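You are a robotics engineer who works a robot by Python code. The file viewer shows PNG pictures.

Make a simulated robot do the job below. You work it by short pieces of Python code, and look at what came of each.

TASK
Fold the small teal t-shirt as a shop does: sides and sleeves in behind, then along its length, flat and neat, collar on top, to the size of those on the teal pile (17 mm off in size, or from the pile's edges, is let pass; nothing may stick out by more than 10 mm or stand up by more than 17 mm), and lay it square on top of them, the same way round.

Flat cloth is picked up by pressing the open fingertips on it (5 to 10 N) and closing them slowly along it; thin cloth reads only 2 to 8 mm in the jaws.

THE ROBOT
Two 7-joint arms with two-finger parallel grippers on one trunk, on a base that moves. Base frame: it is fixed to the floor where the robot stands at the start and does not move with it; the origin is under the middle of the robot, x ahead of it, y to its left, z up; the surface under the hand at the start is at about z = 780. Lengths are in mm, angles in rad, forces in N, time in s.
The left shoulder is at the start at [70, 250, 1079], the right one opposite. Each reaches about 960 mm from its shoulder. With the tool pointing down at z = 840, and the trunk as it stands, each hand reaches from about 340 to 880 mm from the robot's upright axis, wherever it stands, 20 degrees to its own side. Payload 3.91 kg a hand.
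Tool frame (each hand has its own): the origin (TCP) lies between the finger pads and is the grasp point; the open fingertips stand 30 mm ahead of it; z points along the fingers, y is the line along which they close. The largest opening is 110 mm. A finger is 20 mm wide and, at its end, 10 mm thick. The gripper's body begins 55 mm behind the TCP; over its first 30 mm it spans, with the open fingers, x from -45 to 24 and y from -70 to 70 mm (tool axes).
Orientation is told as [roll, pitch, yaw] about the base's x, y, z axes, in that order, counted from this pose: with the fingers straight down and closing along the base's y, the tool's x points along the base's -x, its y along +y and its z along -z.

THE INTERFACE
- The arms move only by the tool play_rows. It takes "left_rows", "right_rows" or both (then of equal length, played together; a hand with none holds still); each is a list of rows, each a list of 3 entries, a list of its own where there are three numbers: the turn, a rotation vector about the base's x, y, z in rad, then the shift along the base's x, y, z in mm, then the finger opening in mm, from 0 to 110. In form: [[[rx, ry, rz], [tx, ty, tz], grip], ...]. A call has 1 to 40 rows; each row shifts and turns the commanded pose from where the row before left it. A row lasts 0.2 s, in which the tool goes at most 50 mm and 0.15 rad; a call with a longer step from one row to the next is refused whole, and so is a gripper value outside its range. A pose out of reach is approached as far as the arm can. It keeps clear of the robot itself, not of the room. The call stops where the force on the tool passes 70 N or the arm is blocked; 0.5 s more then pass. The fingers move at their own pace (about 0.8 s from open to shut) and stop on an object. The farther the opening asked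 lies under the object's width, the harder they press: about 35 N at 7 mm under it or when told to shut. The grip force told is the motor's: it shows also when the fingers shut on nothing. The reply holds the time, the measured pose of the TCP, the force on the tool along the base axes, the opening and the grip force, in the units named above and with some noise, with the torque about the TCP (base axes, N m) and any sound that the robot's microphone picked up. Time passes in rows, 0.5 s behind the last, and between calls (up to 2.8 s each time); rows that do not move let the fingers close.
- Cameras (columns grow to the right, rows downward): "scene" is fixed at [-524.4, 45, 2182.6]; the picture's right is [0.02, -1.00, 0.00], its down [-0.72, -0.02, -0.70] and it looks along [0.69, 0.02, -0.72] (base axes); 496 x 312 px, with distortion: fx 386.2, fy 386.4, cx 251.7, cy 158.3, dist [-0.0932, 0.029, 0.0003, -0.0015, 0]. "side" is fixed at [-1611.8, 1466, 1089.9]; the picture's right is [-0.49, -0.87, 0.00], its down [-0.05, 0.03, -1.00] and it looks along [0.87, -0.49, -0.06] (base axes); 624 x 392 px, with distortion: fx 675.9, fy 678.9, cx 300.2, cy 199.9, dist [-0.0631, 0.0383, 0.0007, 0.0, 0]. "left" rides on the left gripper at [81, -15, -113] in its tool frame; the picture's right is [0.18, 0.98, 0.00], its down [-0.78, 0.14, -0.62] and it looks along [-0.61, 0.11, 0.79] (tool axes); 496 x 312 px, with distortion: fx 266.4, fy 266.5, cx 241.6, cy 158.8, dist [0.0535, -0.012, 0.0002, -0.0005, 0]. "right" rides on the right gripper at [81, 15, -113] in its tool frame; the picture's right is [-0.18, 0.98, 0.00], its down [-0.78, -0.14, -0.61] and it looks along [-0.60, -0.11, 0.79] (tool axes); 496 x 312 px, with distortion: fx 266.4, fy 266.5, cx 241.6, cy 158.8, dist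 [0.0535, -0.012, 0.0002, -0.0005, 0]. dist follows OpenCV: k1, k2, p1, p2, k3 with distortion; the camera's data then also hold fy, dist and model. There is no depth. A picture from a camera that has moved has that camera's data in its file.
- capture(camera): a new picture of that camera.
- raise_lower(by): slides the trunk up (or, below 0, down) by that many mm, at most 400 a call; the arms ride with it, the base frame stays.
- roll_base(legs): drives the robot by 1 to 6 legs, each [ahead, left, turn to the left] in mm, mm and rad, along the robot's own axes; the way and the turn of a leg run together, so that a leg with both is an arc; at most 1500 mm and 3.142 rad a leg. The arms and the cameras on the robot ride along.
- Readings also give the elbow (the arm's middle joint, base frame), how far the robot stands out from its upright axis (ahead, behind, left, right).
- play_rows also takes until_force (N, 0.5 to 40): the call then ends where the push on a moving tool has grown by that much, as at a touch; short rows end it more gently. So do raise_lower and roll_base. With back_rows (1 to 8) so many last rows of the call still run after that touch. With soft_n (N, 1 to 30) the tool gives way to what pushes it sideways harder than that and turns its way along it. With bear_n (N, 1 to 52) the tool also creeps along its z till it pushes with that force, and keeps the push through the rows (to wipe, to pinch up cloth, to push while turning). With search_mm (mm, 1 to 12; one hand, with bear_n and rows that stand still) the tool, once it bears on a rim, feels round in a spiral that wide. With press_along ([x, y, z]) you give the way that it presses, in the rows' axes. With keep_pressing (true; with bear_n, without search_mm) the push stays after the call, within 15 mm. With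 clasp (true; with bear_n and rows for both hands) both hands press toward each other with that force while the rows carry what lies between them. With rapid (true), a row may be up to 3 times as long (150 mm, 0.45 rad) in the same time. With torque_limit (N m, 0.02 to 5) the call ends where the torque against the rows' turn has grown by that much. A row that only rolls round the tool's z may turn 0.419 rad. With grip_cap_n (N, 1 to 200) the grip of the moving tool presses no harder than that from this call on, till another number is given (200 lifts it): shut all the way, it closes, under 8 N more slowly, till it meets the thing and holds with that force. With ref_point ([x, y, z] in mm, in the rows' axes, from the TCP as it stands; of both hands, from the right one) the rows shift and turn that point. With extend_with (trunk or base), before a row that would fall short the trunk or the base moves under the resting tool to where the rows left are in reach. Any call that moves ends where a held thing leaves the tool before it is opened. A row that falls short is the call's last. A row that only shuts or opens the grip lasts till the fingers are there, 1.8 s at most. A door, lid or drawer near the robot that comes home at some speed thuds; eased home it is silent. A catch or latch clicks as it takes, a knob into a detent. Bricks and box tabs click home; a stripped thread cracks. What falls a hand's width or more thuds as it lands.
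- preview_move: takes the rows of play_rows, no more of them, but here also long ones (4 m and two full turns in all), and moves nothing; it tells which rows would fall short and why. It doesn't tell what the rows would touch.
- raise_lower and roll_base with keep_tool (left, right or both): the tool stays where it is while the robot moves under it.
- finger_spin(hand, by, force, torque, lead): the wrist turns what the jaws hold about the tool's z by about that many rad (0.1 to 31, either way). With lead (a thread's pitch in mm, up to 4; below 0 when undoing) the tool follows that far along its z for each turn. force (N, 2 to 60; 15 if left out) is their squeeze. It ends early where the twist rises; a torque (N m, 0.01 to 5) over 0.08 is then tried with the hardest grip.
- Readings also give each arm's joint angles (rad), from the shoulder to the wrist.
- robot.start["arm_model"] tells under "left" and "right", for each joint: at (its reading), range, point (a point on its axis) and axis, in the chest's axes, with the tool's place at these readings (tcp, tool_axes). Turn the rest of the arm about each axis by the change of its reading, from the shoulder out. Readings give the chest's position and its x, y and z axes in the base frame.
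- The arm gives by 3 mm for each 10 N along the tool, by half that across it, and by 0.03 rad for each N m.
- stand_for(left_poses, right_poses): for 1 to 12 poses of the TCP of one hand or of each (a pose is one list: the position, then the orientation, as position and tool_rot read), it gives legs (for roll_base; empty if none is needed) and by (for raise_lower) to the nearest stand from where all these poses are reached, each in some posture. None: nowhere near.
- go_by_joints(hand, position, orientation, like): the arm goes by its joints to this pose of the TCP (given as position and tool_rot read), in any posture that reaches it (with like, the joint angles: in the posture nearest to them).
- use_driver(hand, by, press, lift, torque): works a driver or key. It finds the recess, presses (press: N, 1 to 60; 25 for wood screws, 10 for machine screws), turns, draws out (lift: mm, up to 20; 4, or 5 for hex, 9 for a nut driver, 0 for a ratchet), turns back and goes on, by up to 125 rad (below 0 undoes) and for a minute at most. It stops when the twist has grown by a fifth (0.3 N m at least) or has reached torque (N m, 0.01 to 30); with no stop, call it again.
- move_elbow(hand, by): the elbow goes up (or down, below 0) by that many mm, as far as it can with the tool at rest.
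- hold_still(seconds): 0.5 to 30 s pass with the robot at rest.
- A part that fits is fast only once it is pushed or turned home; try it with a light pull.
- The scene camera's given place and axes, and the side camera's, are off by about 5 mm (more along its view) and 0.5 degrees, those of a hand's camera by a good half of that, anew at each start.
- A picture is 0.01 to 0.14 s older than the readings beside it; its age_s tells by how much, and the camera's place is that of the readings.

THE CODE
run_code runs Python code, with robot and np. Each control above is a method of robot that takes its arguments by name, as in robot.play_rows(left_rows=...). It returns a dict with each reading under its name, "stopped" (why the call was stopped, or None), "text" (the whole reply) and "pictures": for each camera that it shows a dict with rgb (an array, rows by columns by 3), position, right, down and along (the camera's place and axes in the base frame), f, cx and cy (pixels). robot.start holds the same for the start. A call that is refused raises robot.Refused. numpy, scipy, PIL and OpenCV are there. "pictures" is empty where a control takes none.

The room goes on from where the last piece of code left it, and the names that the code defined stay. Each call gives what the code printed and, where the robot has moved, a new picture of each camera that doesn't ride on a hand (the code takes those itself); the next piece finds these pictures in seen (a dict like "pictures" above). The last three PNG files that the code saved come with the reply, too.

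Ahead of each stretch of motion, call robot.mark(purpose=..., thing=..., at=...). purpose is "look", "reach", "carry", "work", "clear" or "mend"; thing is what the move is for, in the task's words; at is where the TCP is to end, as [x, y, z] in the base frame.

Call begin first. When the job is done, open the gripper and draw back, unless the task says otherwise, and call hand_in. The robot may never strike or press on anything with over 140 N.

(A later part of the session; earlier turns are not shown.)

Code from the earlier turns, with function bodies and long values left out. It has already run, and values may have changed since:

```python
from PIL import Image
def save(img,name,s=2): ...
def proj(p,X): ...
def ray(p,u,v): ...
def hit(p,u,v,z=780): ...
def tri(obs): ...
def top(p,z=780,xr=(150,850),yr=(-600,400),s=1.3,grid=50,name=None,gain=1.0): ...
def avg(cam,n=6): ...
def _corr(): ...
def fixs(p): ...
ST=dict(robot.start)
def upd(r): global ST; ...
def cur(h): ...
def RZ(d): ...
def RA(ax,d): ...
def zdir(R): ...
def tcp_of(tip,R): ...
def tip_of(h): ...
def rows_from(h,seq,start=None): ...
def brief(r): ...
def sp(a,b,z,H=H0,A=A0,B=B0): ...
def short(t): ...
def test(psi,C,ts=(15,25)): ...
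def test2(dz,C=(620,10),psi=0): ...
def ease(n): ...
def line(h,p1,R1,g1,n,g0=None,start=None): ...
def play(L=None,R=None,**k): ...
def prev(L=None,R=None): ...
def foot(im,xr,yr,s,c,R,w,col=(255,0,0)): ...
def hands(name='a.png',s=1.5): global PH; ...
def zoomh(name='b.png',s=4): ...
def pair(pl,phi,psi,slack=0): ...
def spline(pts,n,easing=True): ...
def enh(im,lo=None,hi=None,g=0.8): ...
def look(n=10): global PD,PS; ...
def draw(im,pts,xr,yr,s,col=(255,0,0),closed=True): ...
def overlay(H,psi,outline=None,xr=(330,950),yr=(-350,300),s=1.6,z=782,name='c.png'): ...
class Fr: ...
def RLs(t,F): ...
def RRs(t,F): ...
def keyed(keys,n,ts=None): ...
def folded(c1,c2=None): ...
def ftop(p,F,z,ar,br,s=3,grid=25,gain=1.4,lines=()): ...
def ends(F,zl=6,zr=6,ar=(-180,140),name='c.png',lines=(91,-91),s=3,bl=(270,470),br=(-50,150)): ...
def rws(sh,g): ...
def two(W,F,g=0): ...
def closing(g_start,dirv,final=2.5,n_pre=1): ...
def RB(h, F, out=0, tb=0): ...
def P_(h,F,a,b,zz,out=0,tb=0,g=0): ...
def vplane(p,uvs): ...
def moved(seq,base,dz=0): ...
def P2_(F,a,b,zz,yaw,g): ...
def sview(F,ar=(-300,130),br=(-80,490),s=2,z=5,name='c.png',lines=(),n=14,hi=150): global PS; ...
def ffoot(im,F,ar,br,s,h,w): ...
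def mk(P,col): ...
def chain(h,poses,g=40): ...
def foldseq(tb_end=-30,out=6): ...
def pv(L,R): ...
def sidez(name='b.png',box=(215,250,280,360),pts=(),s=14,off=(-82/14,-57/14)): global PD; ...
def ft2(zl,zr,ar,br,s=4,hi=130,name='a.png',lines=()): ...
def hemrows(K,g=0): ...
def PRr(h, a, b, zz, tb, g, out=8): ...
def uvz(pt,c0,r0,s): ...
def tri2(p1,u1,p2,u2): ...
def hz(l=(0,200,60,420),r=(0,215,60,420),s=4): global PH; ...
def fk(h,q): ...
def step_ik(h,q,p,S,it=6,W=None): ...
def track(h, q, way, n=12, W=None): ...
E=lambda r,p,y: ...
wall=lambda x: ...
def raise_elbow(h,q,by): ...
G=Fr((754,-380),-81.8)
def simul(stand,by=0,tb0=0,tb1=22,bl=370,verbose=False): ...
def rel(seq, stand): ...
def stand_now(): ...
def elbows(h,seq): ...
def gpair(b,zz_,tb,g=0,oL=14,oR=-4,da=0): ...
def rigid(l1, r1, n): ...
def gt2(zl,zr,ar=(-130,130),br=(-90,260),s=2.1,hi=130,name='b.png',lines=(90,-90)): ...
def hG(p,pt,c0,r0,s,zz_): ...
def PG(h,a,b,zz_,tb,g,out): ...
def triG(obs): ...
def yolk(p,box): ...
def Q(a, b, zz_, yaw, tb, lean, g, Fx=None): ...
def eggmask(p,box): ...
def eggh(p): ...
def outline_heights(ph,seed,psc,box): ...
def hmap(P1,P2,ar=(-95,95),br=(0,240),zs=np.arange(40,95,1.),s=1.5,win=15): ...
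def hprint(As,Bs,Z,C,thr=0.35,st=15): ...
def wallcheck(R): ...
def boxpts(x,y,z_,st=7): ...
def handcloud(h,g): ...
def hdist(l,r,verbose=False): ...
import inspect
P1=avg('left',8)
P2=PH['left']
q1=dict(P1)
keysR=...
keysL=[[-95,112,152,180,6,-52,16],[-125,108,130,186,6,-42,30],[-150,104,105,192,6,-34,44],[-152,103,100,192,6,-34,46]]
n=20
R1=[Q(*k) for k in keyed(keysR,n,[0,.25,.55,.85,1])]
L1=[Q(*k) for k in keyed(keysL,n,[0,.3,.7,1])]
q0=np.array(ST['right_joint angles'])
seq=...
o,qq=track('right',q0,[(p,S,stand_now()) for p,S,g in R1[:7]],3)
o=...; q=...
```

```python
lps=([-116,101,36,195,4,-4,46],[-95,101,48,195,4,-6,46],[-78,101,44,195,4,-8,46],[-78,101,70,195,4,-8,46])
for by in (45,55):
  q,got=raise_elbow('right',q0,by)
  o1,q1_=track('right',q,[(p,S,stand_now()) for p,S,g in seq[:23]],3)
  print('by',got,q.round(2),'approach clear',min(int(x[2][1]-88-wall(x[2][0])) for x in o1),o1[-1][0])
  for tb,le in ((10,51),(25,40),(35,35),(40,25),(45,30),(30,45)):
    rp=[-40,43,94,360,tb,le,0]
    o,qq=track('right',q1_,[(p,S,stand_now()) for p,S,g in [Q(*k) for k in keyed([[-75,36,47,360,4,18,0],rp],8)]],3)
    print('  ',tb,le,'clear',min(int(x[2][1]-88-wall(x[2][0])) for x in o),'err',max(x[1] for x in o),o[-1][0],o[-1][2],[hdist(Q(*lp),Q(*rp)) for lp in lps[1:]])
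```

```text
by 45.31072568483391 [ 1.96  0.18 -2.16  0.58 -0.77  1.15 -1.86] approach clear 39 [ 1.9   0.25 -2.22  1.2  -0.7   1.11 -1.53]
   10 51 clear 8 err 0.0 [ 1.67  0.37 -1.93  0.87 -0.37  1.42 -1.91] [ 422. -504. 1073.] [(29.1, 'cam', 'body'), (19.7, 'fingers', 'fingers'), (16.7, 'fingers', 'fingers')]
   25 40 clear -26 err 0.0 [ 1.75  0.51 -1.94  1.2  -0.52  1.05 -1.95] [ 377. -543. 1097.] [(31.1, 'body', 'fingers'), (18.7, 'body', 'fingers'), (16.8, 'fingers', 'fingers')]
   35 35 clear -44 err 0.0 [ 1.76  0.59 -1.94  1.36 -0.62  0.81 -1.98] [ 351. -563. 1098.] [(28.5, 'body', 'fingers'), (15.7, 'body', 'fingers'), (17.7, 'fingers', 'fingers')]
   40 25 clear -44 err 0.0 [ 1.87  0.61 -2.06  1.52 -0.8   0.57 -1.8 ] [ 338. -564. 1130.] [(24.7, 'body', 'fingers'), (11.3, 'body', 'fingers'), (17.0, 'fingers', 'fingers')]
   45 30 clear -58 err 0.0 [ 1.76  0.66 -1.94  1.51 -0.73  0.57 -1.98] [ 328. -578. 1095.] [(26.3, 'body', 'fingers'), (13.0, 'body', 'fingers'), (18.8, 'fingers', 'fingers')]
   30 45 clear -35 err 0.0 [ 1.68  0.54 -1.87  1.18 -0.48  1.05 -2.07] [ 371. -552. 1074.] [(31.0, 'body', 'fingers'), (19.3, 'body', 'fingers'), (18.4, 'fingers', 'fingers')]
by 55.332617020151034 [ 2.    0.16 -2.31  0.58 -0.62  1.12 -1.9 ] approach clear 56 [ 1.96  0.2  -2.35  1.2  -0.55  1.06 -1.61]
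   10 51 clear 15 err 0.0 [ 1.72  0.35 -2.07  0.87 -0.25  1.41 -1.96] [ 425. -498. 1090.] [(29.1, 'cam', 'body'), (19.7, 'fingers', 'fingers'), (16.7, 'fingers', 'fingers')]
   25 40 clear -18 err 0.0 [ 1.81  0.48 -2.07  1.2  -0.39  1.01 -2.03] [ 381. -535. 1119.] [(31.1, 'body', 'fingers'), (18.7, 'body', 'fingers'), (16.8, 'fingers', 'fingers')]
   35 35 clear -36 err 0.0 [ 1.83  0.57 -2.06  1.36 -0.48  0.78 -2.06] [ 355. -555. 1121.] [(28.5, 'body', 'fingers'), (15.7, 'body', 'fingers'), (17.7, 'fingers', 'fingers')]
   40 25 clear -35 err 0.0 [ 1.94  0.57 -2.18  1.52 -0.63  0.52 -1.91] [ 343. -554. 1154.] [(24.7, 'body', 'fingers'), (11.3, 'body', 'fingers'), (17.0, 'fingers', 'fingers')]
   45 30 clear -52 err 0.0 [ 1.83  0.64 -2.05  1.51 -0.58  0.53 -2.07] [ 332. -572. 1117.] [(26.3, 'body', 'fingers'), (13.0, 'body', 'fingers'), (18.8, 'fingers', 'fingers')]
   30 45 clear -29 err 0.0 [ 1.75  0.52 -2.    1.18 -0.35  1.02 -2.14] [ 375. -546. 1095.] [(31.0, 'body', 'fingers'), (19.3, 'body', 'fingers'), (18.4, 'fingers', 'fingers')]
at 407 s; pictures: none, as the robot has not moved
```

```python
lps=([-116,103,36,195,4,-4,44],[-95,103,48,195,4,-6,44],[-78,103,44,195,4,-8,44],[-78,103,70,195,4,-8,44])
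for by in (45,):
  q,got=raise_elbow('right',q0,by)
  o1,q1_=track('right',q,[(p,S,stand_now()) for p,S,g in seq[:23]],3)
  for a_,tb,le in ((-40,4,50),(-40,0,50),(-40,-4,50),(-40,2,46),(-40,2,54),(-35,2,50)):
    rp=[a_,43,94,360,tb,le,0]
    o,qq=track('right',q1_,[(p,S,stand_now()) for p,S,g in [Q(*k) for k in keyed([[-75,36,47,360,4,18,0],rp],8)]],3)
    wr=Q(*rp)[0]-190*zdir(Q(*rp)[1])
    print('  ',a_,tb,le,'clear',min(int(x[2][1]-88-wall(x[2][0])) for x in o),'wrist',int(wr[1]-55-wall(wr[0])),'err',max(x[1] for x in o),o[-1][0],[hdist(Q(*lp),Q(*rp)) for lp in lps[1:]])
    for yl,tl,ll in ((205,4,-8),(195,-4,-8),(205,-4,-8),(185,-4,-10)):
        print('        ',yl,tl,ll,[hdist(Q(-78,103,z_,yl,tl,ll,44),Q(*rp)) for z_ in (44,70)])
```

```text
-40 4 50 clear 21 wrist 17 err 0.0 [ 1.68  0.31 -1.97  0.79 -0.36  1.51 -1.84] [(27.8, 'cam', 'body'), (18.6, 'cam', 'body'), (17.7, 'fingers', 'fingers')]
         205 4 -8 [(17.0, 'fingers', 'fingers'), (16.1, 'fingers', 'fingers')]
         195 -4 -8 [(23.4, 'fingers', 'fingers'), (19.6, 'fingers', 'fingers')]
         205 -4 -8 [(21.9, 'body', 'fingers'), (19.4, 'fingers', 'fingers')]
         185 -4 -10 [(22.0, 'cam', 'body'), (23.9, 'fingers', 'fingers')]
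   -40 0 50 clear 30 wrist 17 err 0.0 [ 1.67  0.27 -1.98  0.72 -0.35  1.58 -1.8 ] [(29.5, 'cam', 'body'), (19.6, 'fingers', 'fingers'), (17.2, 'fingers', 'fingers')]
         205 4 -8 [(16.5, 'fingers', 'fingers'), (15.4, 'fingers', 'fingers')]
         195 -4 -8 [(22.8, 'fingers', 'fingers'), (19.1, 'fingers', 'fingers')]
         205 -4 -8 [(22.0, 'fingers', 'fingers'), (18.8, 'fingers', 'fingers')]
         185 -4 -10 [(23.5, 'cam', 'body'), (23.3, 'fingers', 'fingers')]
   -40 -4 50 clear 37 wrist 18 err 0.0 [ 1.66  0.23 -2.    0.64 -0.35  1.66 -1.77] [(31.6, 'cam', 'cam'), (19.4, 'fingers', 'fingers'), (16.7, 'fingers', 'fingers')]
         205 4 -8 [(16.2, 'fingers', 'fingers'), (14.8, 'fingers', 'fingers')]
         195 -4 -8 [(22.3, 'fingers', 'fingers'), (18.4, 'fingers', 'fingers')]
         205 -4 -8 [(21.3, 'fingers', 'fingers'), (18.1, 'fingers', 'fingers')]
         185 -4 -10 [(26.6, 'cam', 'body'), (22.8, 'fingers', 'fingers')]
   -40 2 46 clear 27 wrist 27 err 0.0 [ 1.71  0.3  -2.    0.8  -0.4   1.51 -1.8 ] [(22.5, 'cam', 'body'), (13.7, 'cam', 'body'), (16.8, 'fingers', 'fingers')]
         205 4 -8 [(15.4, 'body', 'fingers'), (15.3, 'fingers', 'fingers')]
         195 -4 -8 [(22.5, 'fingers', 'fingers'), (18.9, 'fingers', 'fingers')]
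         205 -4 -8 [(20.5, 'body', 'fingers'), (18.9, 'fingers', 'fingers')]
         185 -4 -10 [(17.3, 'cam', 'body'), (22.9, 'fingers', 'fingers')]
   -40 2 54 clear 25 wrist 7 err 0.0 [ 1.64  0.29 -1.95  0.71 -0.32  1.59 -1.84] [(33.8, 'body', 'fingers'), (20.4, 'fingers', 'fingers'), (18.1, 'fingers', 'fingers')]
         205 4 -8 [(17.3, 'fingers', 'fingers'), (16.2, 'fingers', 'fingers')]
         195 -4 -8 [(23.6, 'fingers', 'fingers'), (19.8, 'fingers', 'fingers')]
         205 -4 -8 [(22.7, 'fingers', 'fingers'), (19.4, 'fingers', 'fingers')]
         185 -4 -10 [(28.0, 'cam', 'body'), (24.3, 'fingers', 'fingers')]
   -35 2 50 clear 26 wrist 12 err 0.0 [ 1.67  0.29 -1.97  0.74 -0.36  1.56 -1.83] [(32.4, 'cam', 'body'), (22.4, 'cam', 'body'), (21.8, 'fingers', 'fingers')]
         205 4 -8 [(20.2, 'body', 'fingers'), (19.1, 'fingers', 'fingers')]
         195 -4 -8 [(27.1, 'fingers', 'fingers'), (23.3, 'fingers', 'fingers')]
         205 -4 -8 [(25.4, 'fingers', 'fingers'), (21.9, 'fingers', 'fingers')]
         185 -4 -10 [(25.5, 'cam', 'body'), (28.0, 'fingers', 'fingers')]
at 407 s; pictures: none, as the robot has not moved
```

```python
keysR=[[116,150,240,360,29,2,16],[70,100,190,360,16,8,22],[-10,45,135,360,6,15,30],[-66,23,92,360,3,18,34],[-75,21,74,360,3,18,34]]
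robot.mark(purpose='reach',thing='small teal t-shirt',at=Q(-75,21,47,360,3,18,34)[0].tolist())
r=upd(robot.move_elbow(hand='right',by=45)); brief(r); print(ST['right_elbow'],ST['right_joint angles'])
R1=[Q(*k) for k in keyed(keysR,n,[0,.25,.55,.85,1])]
keysL=[[-95,112,152,180,6,-52,16],[-125,108,130,183,4,-42,30],[-150,104,105,187,2,-34,42],[-152,103,100,188,1,-34,44]]
L1=[Q(*k) for k in keyed(keysL,n,[0,.3,.7,1])]
d=[hdist(l,r)[0] for l,r in zip(L1,R1)]; print(min(d)); wallcheck(R1); ok=prev(L=L1,R=R1)
o=elbows('right',R1); cl=min(int(x[2][1]-88-wall(x[2][0])) for x in o)
if ok and min(d)>25 and cl>25:
    play(L=L1,R=R1); e=ST['right_elbow']; print(e,int(e[1]-88-wall(e[0])),ST['right_joint angles'])
    PH={c:avg(c,6) for c in ['left','right']}
    save(np.hstack([enh(PH['left']['rgb'],hi=130),enh(PH['right']['rgb'],hi=130)]),'a.png',1.6)
    gt2(48,52,ar=(-130,-10),br=(-30,240),s=2.9)
```

```text
stopped: None clock 408.0
left [846.0, -246.8, 949.8] [-10.1  51.6  90.3] F [0.4, 0.1, -0.9] w 16.3 gf 0.1
right [905.8, -476.7, 1046.9] [ 29.1   1.6 -80.9] F [0.3, 0.2, 0.6] w 15.5 gf 0.0
[444.9, -438.9, 1179.0] [1.957, 0.187, -2.129, 0.579, -0.808, 1.155, -1.855]
57.3
elbow clear 38 cam clear 147 wrist clear 24 err 0.0
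every row is in reach
stopped: None clock 412.8
left [831.4, -197.6, 904.7] [  4.3  33.7 107. ] F [0.7, 0.2, -1.0] w 42.5 gf 0.1
right [763.1, -311.3, 882.2] [  3.2  17.9 -80.6] F [0.4, 0.2, 0.4] w 34.4 gf 0.0
[419.9, -476.0, 1177.0] 37 [1.96, 0.295, -2.196, 1.271, -0.716, 1.14, -1.494]
at 413 s; pictures: scene, side, a.png, b.png
```

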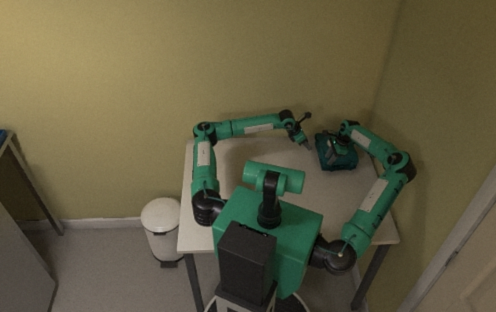

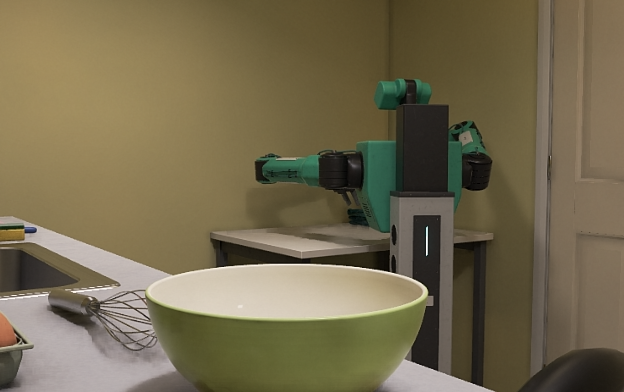

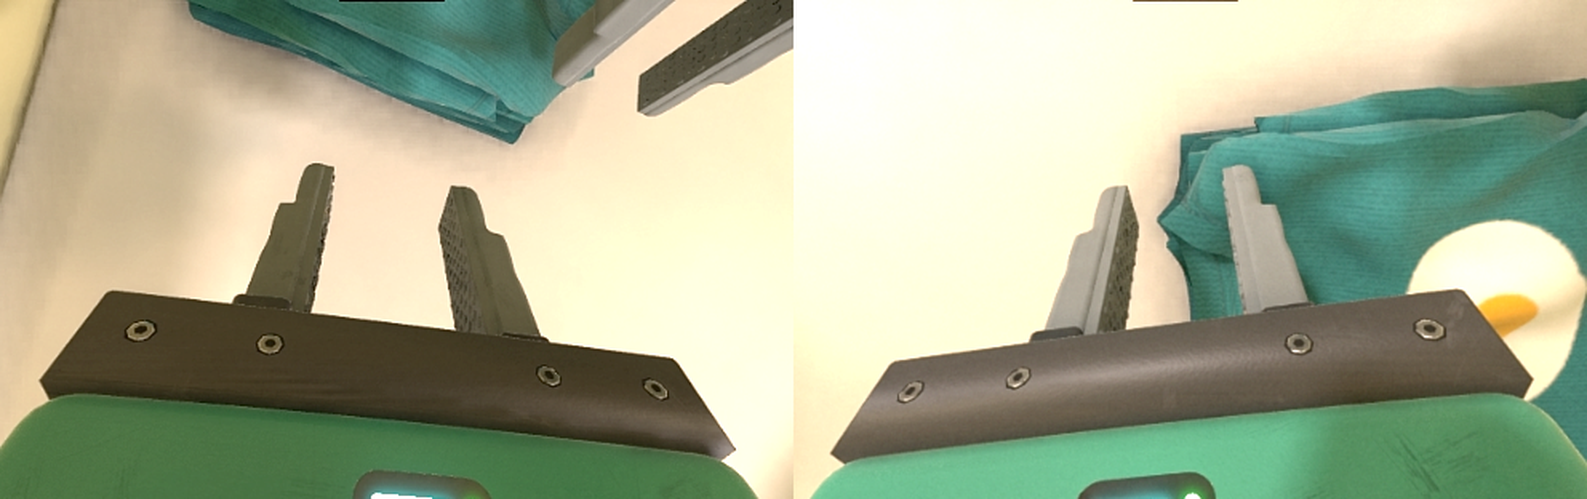

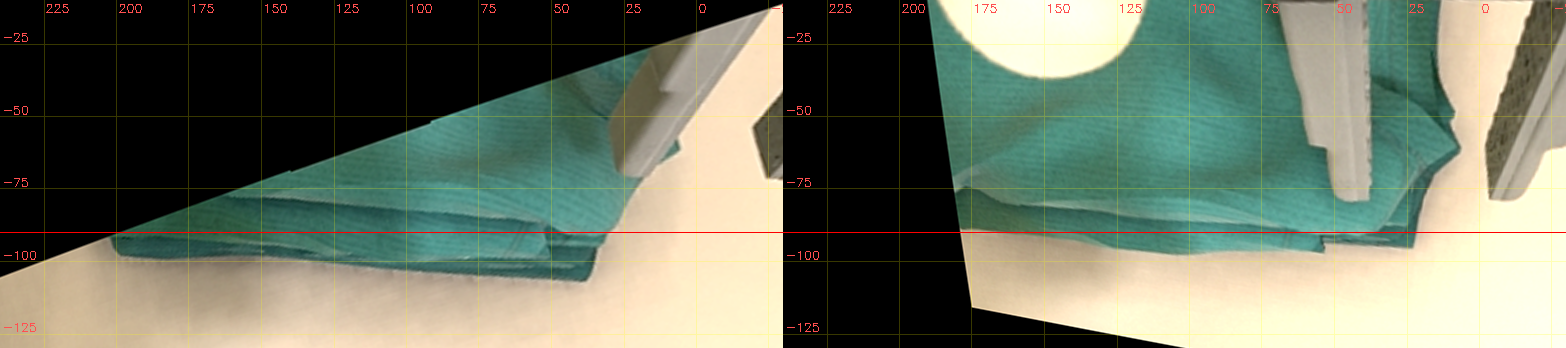

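```python
R=[Q(*k) for k in keyed([[-75,21,74,360,3,18,34],[-75,22,51,360,3,18,34]],5)]
lp=(*cur('left'),44); print([hdist(lp,r)[0] for r in R])
play(R=R)
r=upd(robot.play_rows(right_rows=[rws([0,0,0],34)]*4,bear_n=5)); brief(r); t=G.ab(tip_of('right')); print(t)
im=enh(avg('right',6)['rgb'][40:220,130:380],hi=110); save(im,'a.png',4)
```

```text
[56.9, 54.9, 52.0, 49.9, 48.7]
stopped: None clock 414.3
left [831.4, -197.6, 904.7] [  4.3  33.7 107. ] F [0.7, -0.1, -0.7] w 42.5 gf 0.0
right [764.6, -313.1, 859.5] [  3.2  17.9 -80.6] F [0.2, 0.2, 0.7] w 34.4 gf 0.0
stopped: None clock 415.5
left [831.4, -197.6, 904.8] [  4.3  33.7 107. ] F [0.5, 0.1, -0.7] w 42.5 gf 0.0
right [765.0, -311.7, 854.7] [  3.3  17.9 -80.5] F [0.1, 0.2, 2.0] w 34.4 gf 0.1
[-75.3  22.2  46.2]
at 416 s; pictures: scene, side, a.png
```

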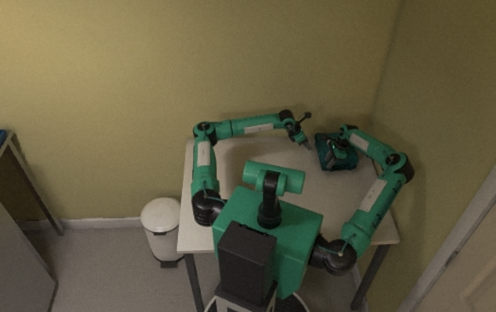

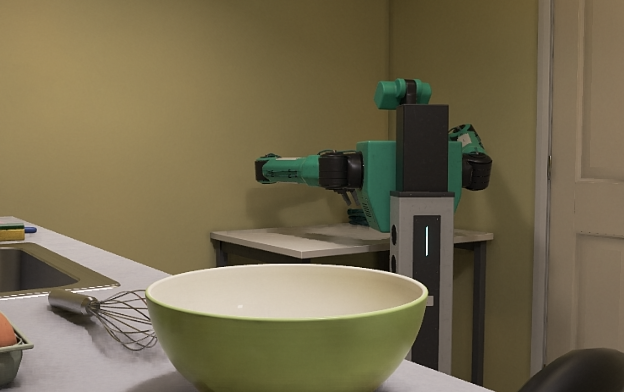

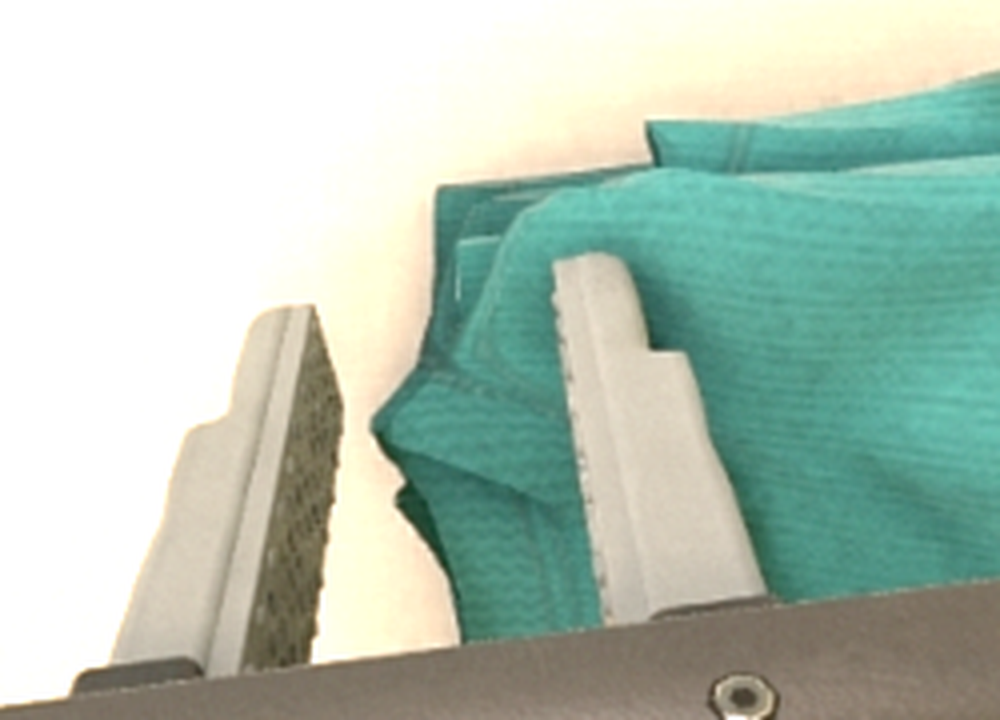

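```python
gs=[34,30,26,22,18,14,10,6,3,0,0,0,0]
R=[Q(-75.3,22.2+(34.4-max(g,3))/2,45.0+ (34.4-max(g,3))/2*0.052,360,3,18,g) for g in gs]
play(R=R); print(G.ab(tip_of('right')))
PH={c:avg(c,4) for c in ['left','right']}
save(np.hstack([enh(PH['left']['rgb'][0:180,180:430],hi=110),enh(PH['right']['rgb'][40:220,130:380],hi=110)]),'a.png',3.1)
```

```text
stopped: None clock 418.8
left [831.4, -197.6, 904.8] [  4.3  33.7 107. ] F [0.8, -0.1, -0.8] w 42.5 gf 0.0
right [780.5, -308.8, 854.0] [  3.   18.  -81.1] F [0.1, 0.3, 0.7] w 0.0 gf 27.4
[-76.   37.9  45.5]
at 419 s; pictures: scene, side, a.png
```

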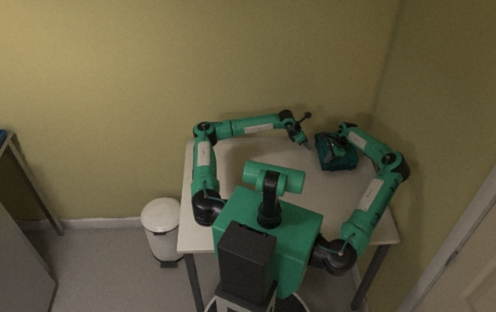

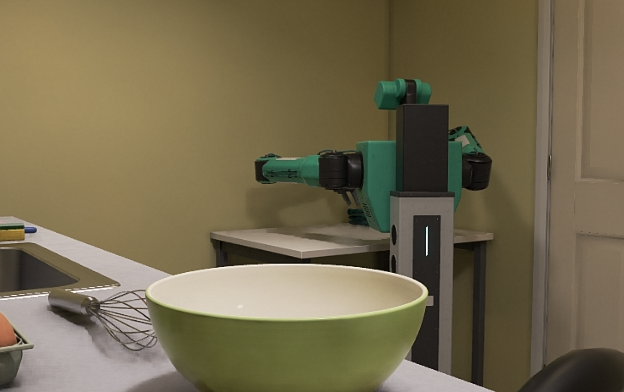

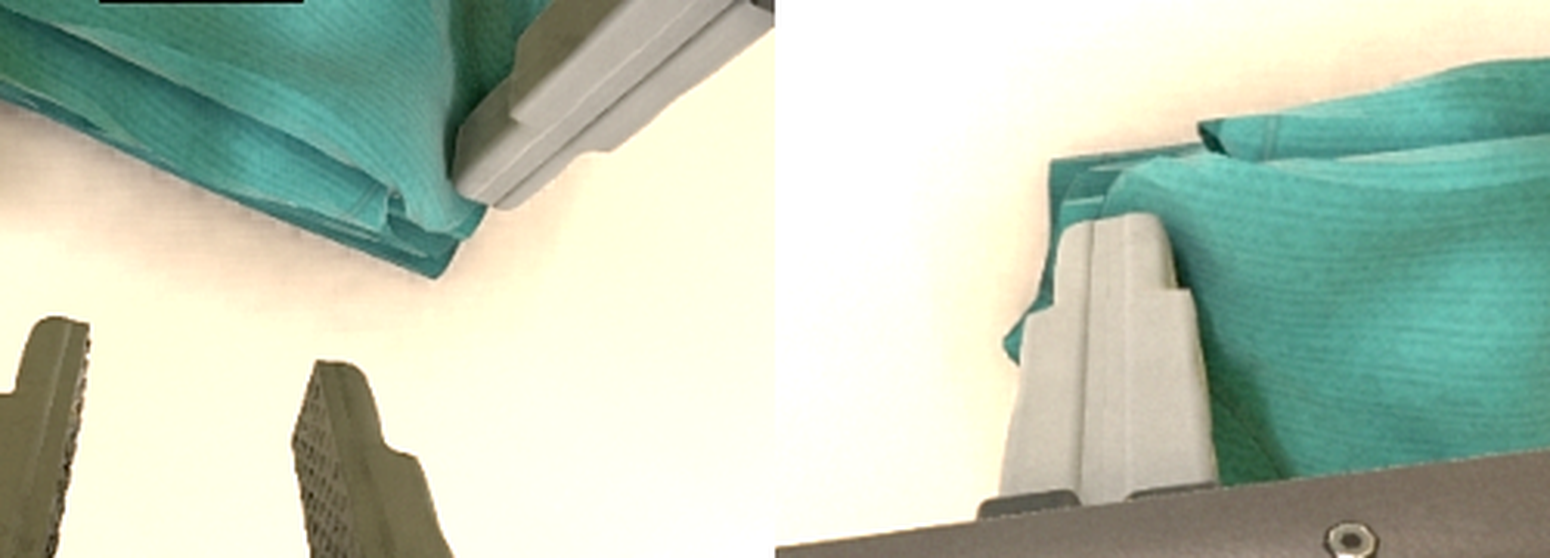

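```python
robot.mark(purpose='mend',thing='small teal t-shirt',at=Q(-75,14,45,360,3,18,34)[0].tolist())
ks=[[-76,37.9,45.5,360,3,18,0],[-76,30,47,360,3,18,14],[-76,20,46,360,3,18,26],[-76,11,45,360,3,18,34]]
R=[Q(*k) for k in keyed(ks,8)]
play(R=R); print(G.ab(tip_of('right')))
PH={c:avg(c,4) for c in ['left','right']}
save(np.hstack([enh(PH['left']['rgb'][0:180,180:430],hi=110),enh(PH['right']['rgb'][40:220,130:380],hi=110)]),'a.png',3.1)
gt2(48,50,ar=(-120,-20),br=(-10,130),s=5.5)
```

```text
stopped: None clock 421.0
left [831.4, -197.6, 904.7] [  4.3  33.7 107. ] F [0.7, -0.2, -0.9] w 42.5 gf 0.2
right [753.5, -312.9, 853.0] [  3.2  18.  -81.1] F [0.4, 0.3, 0.5] w 32.2 gf 0.2
[-75.8  10.6  44.5]
at 421 s; pictures: scene, side, a.png, b.png
```

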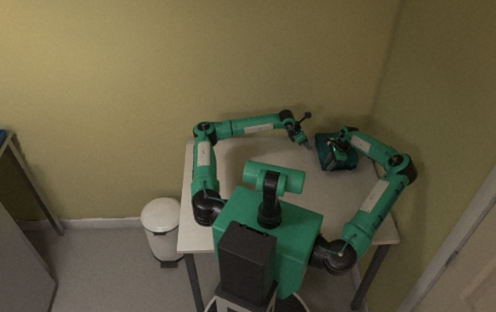

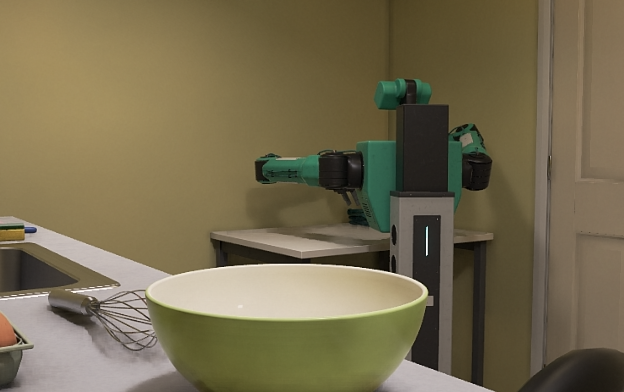

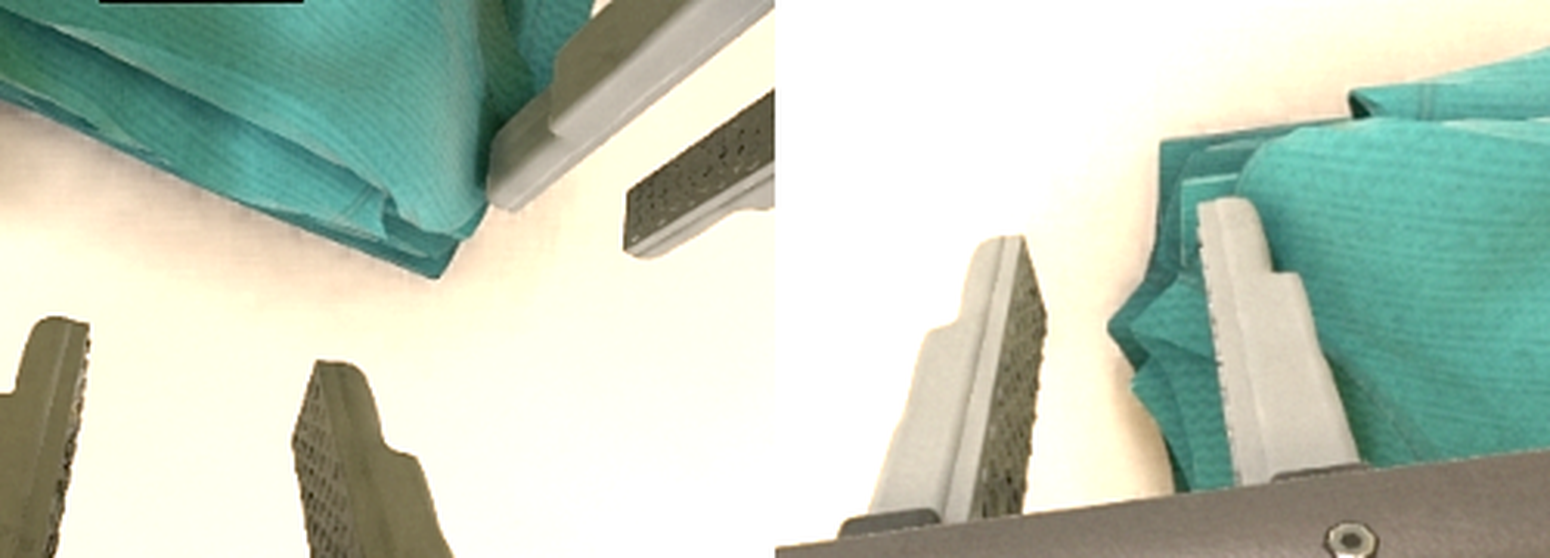

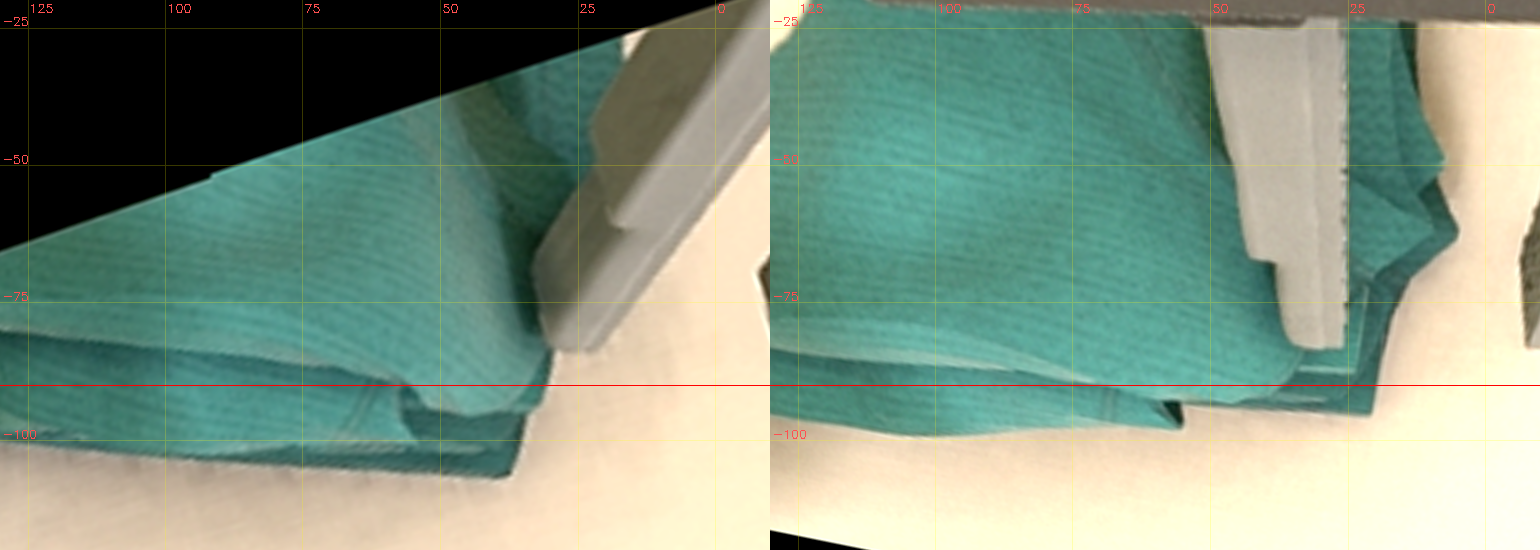

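```python
ks=[[-75.8,10.6,44.5,360,3,18,34],[-75,12,60,360,4,16,34],[-73,21,68,360,5,14,34],[-72,25,60,360,5,12,34],[-72,25,46,360,5,12,34]]
R=[Q(*k) for k in keyed(ks,10)]
lp=(*cur('left'),44); d=[hdist(lp,r)[0] for r in R]; print(d); assert min(d)>20
robot.mark(purpose='reach',thing='small teal t-shirt',at=R[-1][0].tolist())
play(R=R)
r=upd(robot.play_rows(right_rows=[rws([0,0,0],34)]*7,bear_n=8)); brief(r); t=G.ab(tip_of('right')); print(t)
PH={c:avg(c,4) for c in ['left','right']}
save(np.hstack([enh(PH['left']['rgb'][0:180,180:430],hi=110),enh(PH['right']['rgb'][40:220,130:380],hi=110)]),'a.png',3.1)
```

```text
[48.0, 48.3, 48.7, 48.5, 46.7, 41.6, 37.3, 35.2, 33.7, 32.8]
stopped: None clock 423.2
left [831.4, -197.6, 904.7] [  4.3  33.7 107. ] F [0.4, -0.1, -1.0] w 42.5 gf 0.0
right [767.8, -310.7, 855.4] [  4.9  12.  -80.6] F [0.3, 0.1, 0.8] w 32.2 gf 0.0
stopped: None clock 424.8
left [831.3, -197.7, 904.7] [  4.2  33.7 107. ] F [0.6, 0.3, -1.0] w 42.5 gf 0.0
right [767.4, -310.5, 850.9] [  5.3  11.9 -80.6] F [0.0, -1.9, 7.1] w 32.2 gf 0.7
[-73.1  25.8  41.7]
at 425 s; pictures: scene, side, a.png
```

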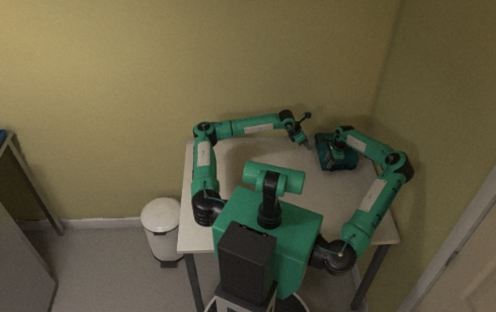

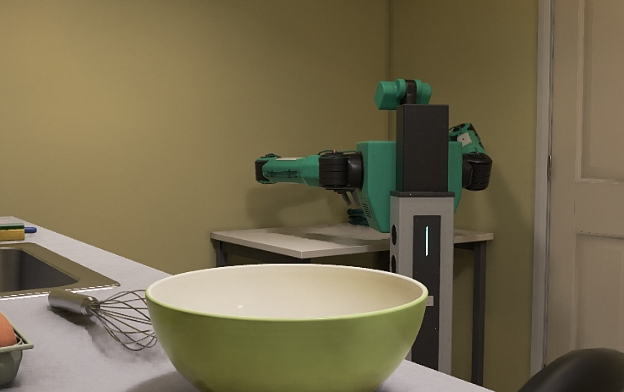

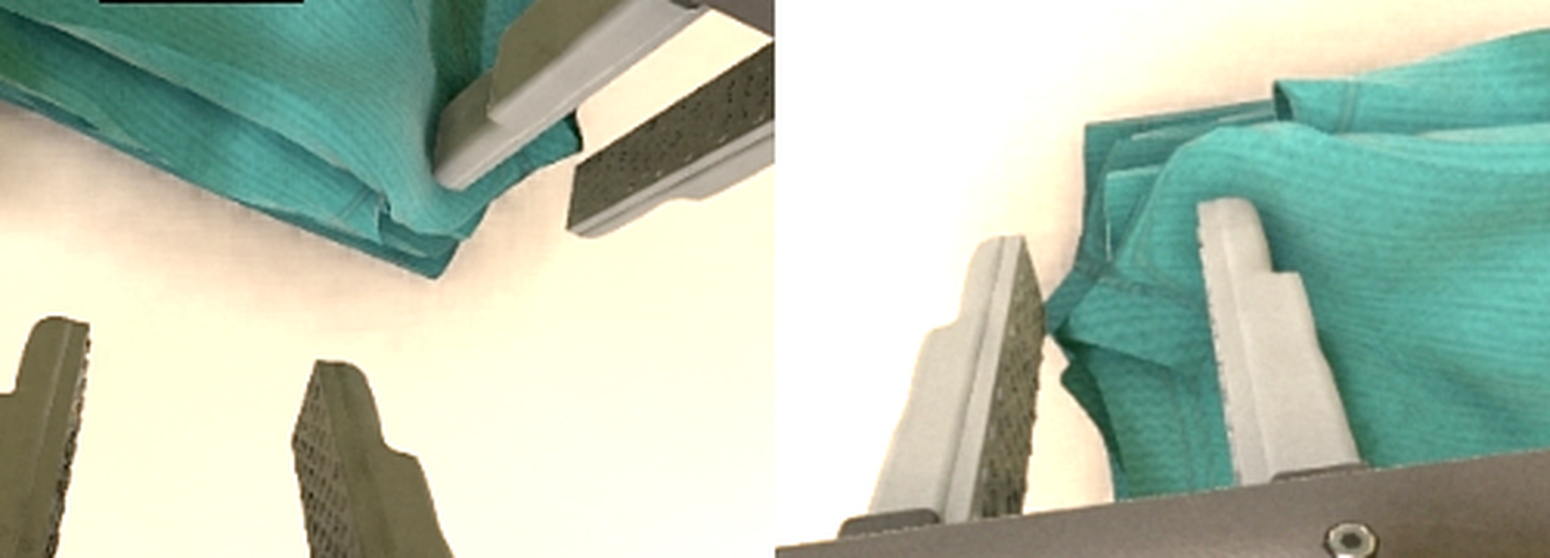

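```python
gs=[29,26,23,20,17,14,11,8,5,2,0,0,0,0]
rows=[];gp=32.2
for g in gs:
    d=(gp-max(g,3))/2; gp=max(g,3)
    rows.append([[0,0,0],(G.B*d).tolist(),g])
r=upd(robot.play_rows(right_rows=rows,bear_n=7)); brief(r); print(G.ab(tip_of('right')))
PH={c:avg(c,4) for c in ['left','right']}
save(np.hstack([enh(PH['left']['rgb'][0:180,180:430],hi=110),enh(PH['right']['rgb'][40:220,130:380],hi=110)]),'a.png',3.1)
```

```text
stopped: None clock 432.6
left [831.1, -197.5, 905.1] [  4.2  33.8 107. ] F [0.5, 0.1, -0.9] w 42.5 gf 0.1
right [781.7, -308.4, 851.5] [  5.   12.  -80.7] F [-2.3, 0.3, 6.9] w 5.9 gf 4.2
[-73.2  40.1  42.3]
at 433 s; pictures: scene, side, a.png
```

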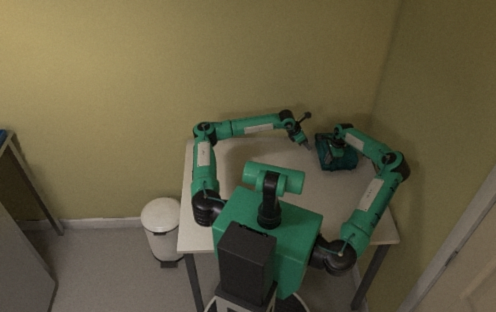

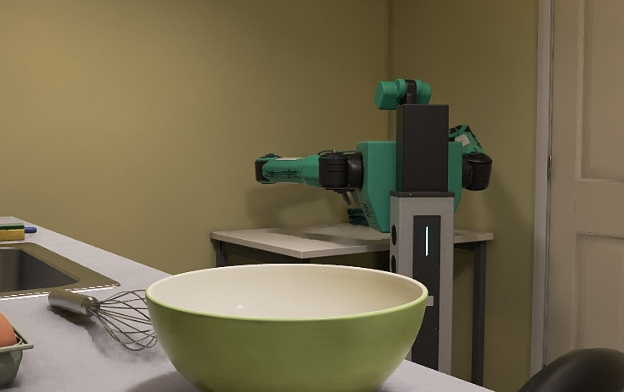

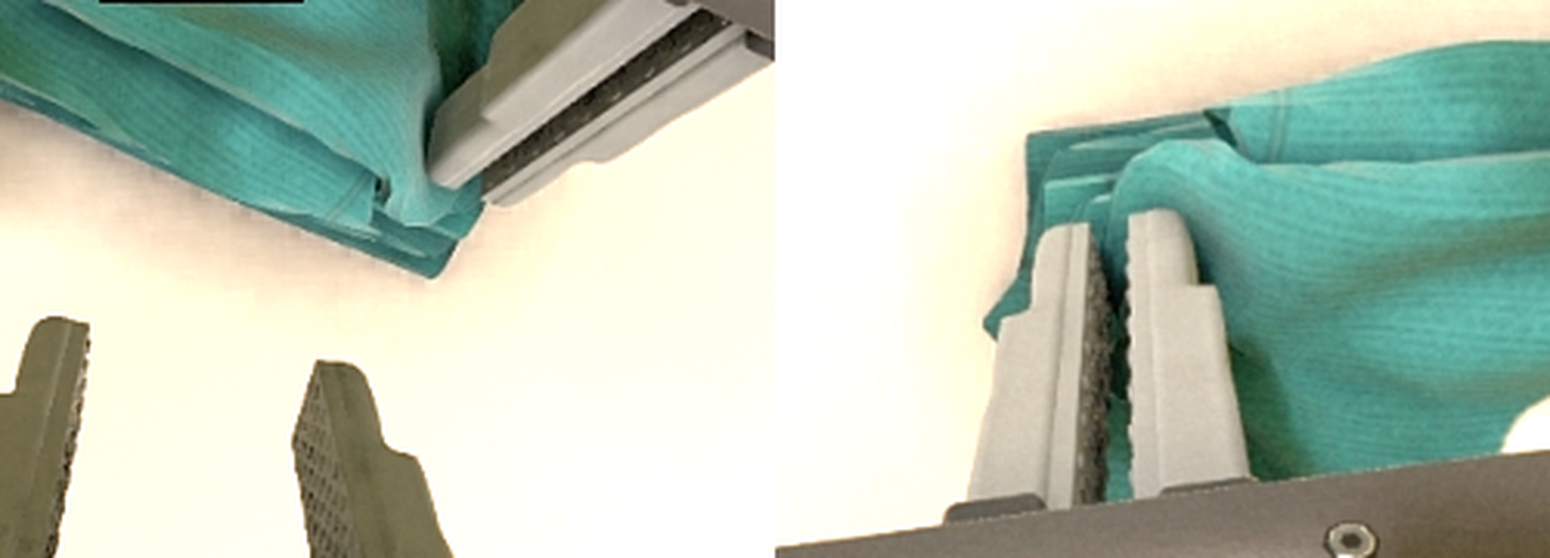

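```python
r=upd(robot.play_rows(right_rows=[rws([0,0,0],0)]*3)); brief(r); print(G.ab(tip_of('right')))
PH={c:avg(c,4) for c in ['left','right']}
save(np.hstack([enh(PH['left']['rgb'][0:180,180:430],hi=110),enh(PH['right']['rgb'][40:220,130:380],hi=110)]),'a.png',3.1)
save(enh(PH['right']['rgb'],hi=110),'b.png',2.8)
```

```text
stopped: None clock 433.3
left [831.1, -197.5, 905.1] [  4.2  33.8 107. ] F [0.5, 0.2, -0.9] w 42.5 gf 0.0
right [781.7, -308.4, 851.5] [  5.   12.  -80.7] F [-2.2, 0.3, 6.9] w 5.9 gf 4.5
[-73.2  40.1  42.3]
at 433 s; pictures: scene, side, a.png, b.png
```

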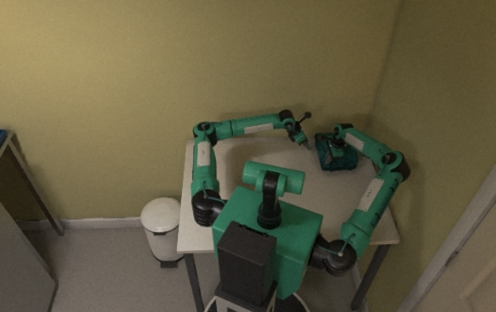

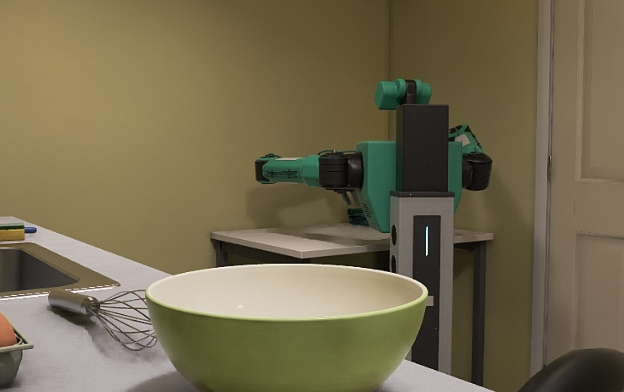

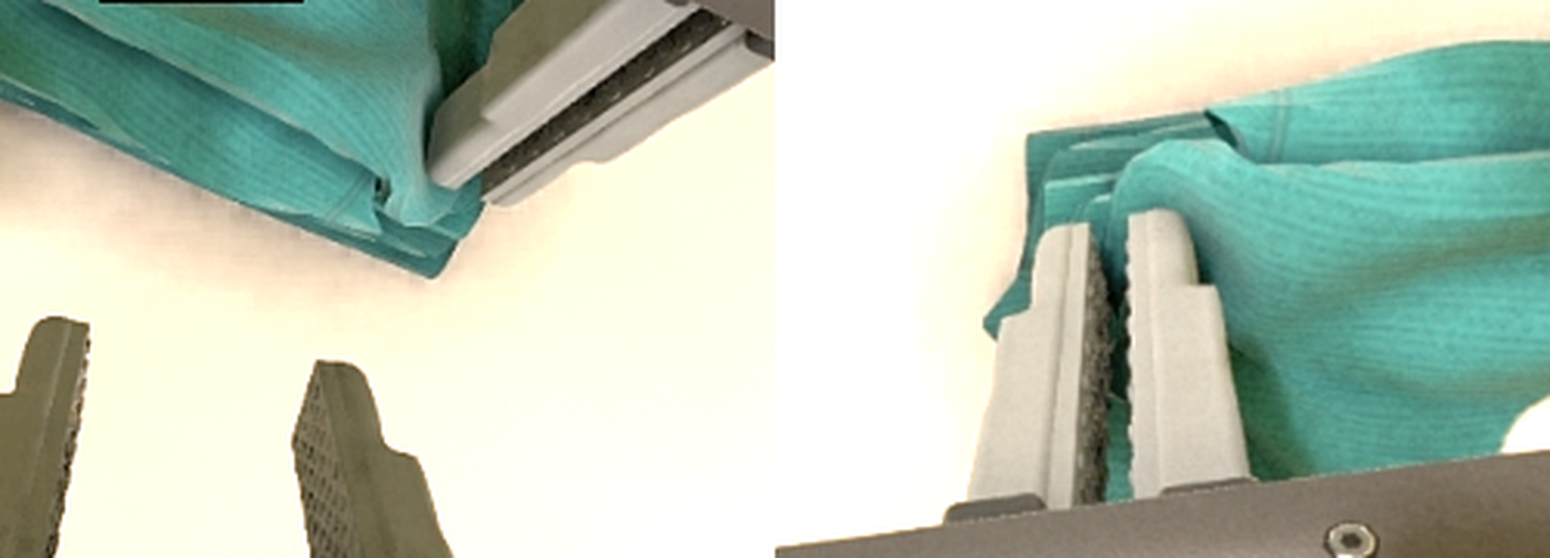

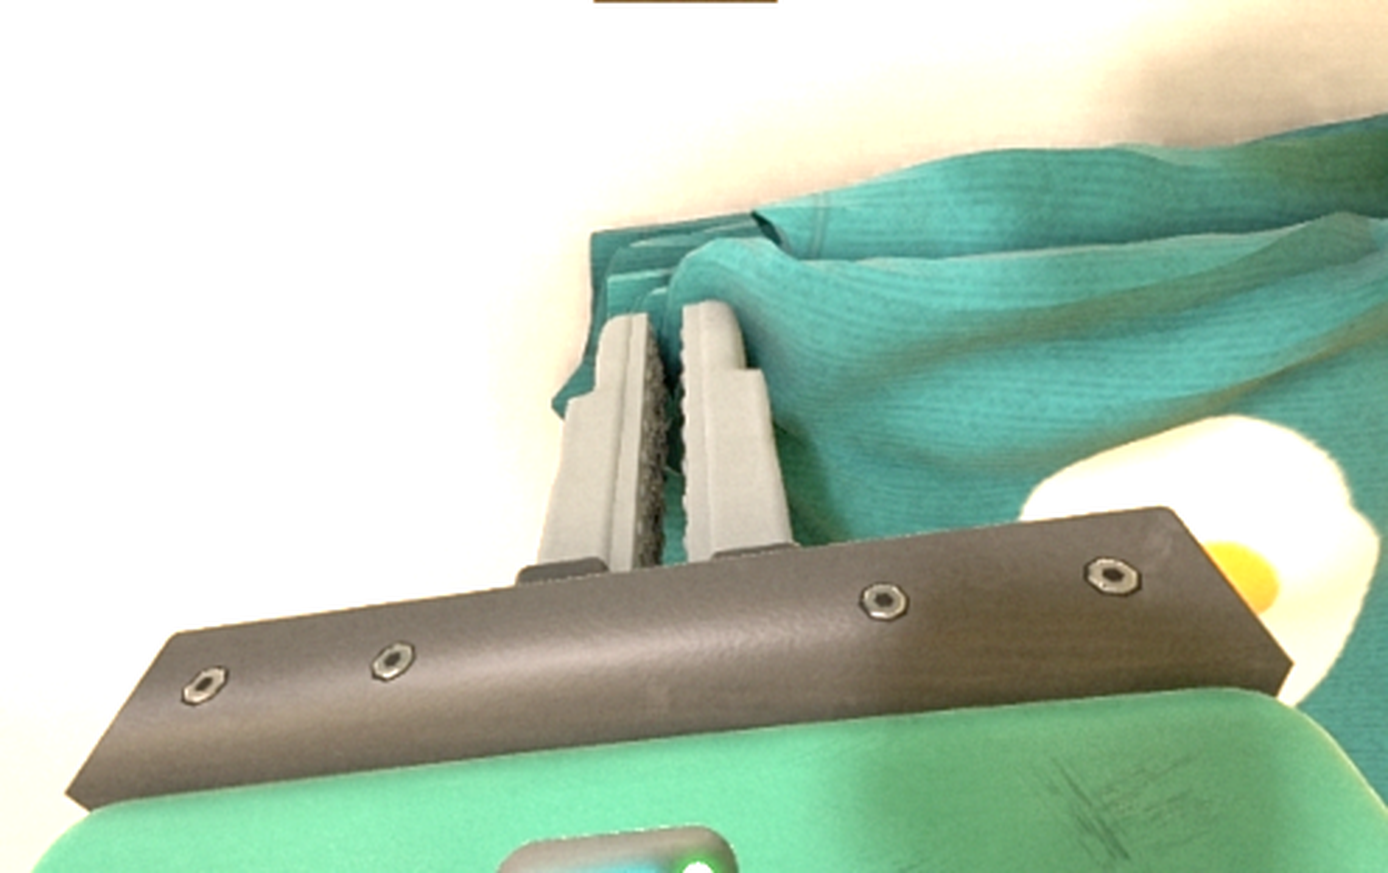

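```python
ks=[[-73.2,40.1,42.3,360,5,12,0],[-73,38,54,360,4,16,0],[-70,36,68,360,3,24,0]]
R=[Q(*k) for k in keyed(ks,7)]
robot.mark(purpose='work',thing='small teal t-shirt',at=Q(-38,43,94,360,0,50,0)[0].tolist())
play(R=R); e=ST['right_elbow']; print(e,int(e[1]-88-wall(e[0])))
PH={c:avg(c,4) for c in ['left','right']}
save(enh(PH['left']['rgb'][0:130,100:430],hi=110),'a.png',4.2)
save(enh(PH['right']['rgb'][0:220,130:496],hi=110),'b.png',3.8)
```

```text
stopped: None clock 435.1
left [831.5, -197.7, 904.8] [  4.3  33.7 107. ] F [0.5, -0.1, -0.9] w 42.5 gf 0.1
right [780.7, -317.2, 871.4] [  3.4  24.  -80.4] F [0.5, 0.3, 0.3] w 2.2 gf 35.0
[428.9, -483.8, 1135.9] 29
at 438 s; pictures: scene, side, a.png, b.png
```

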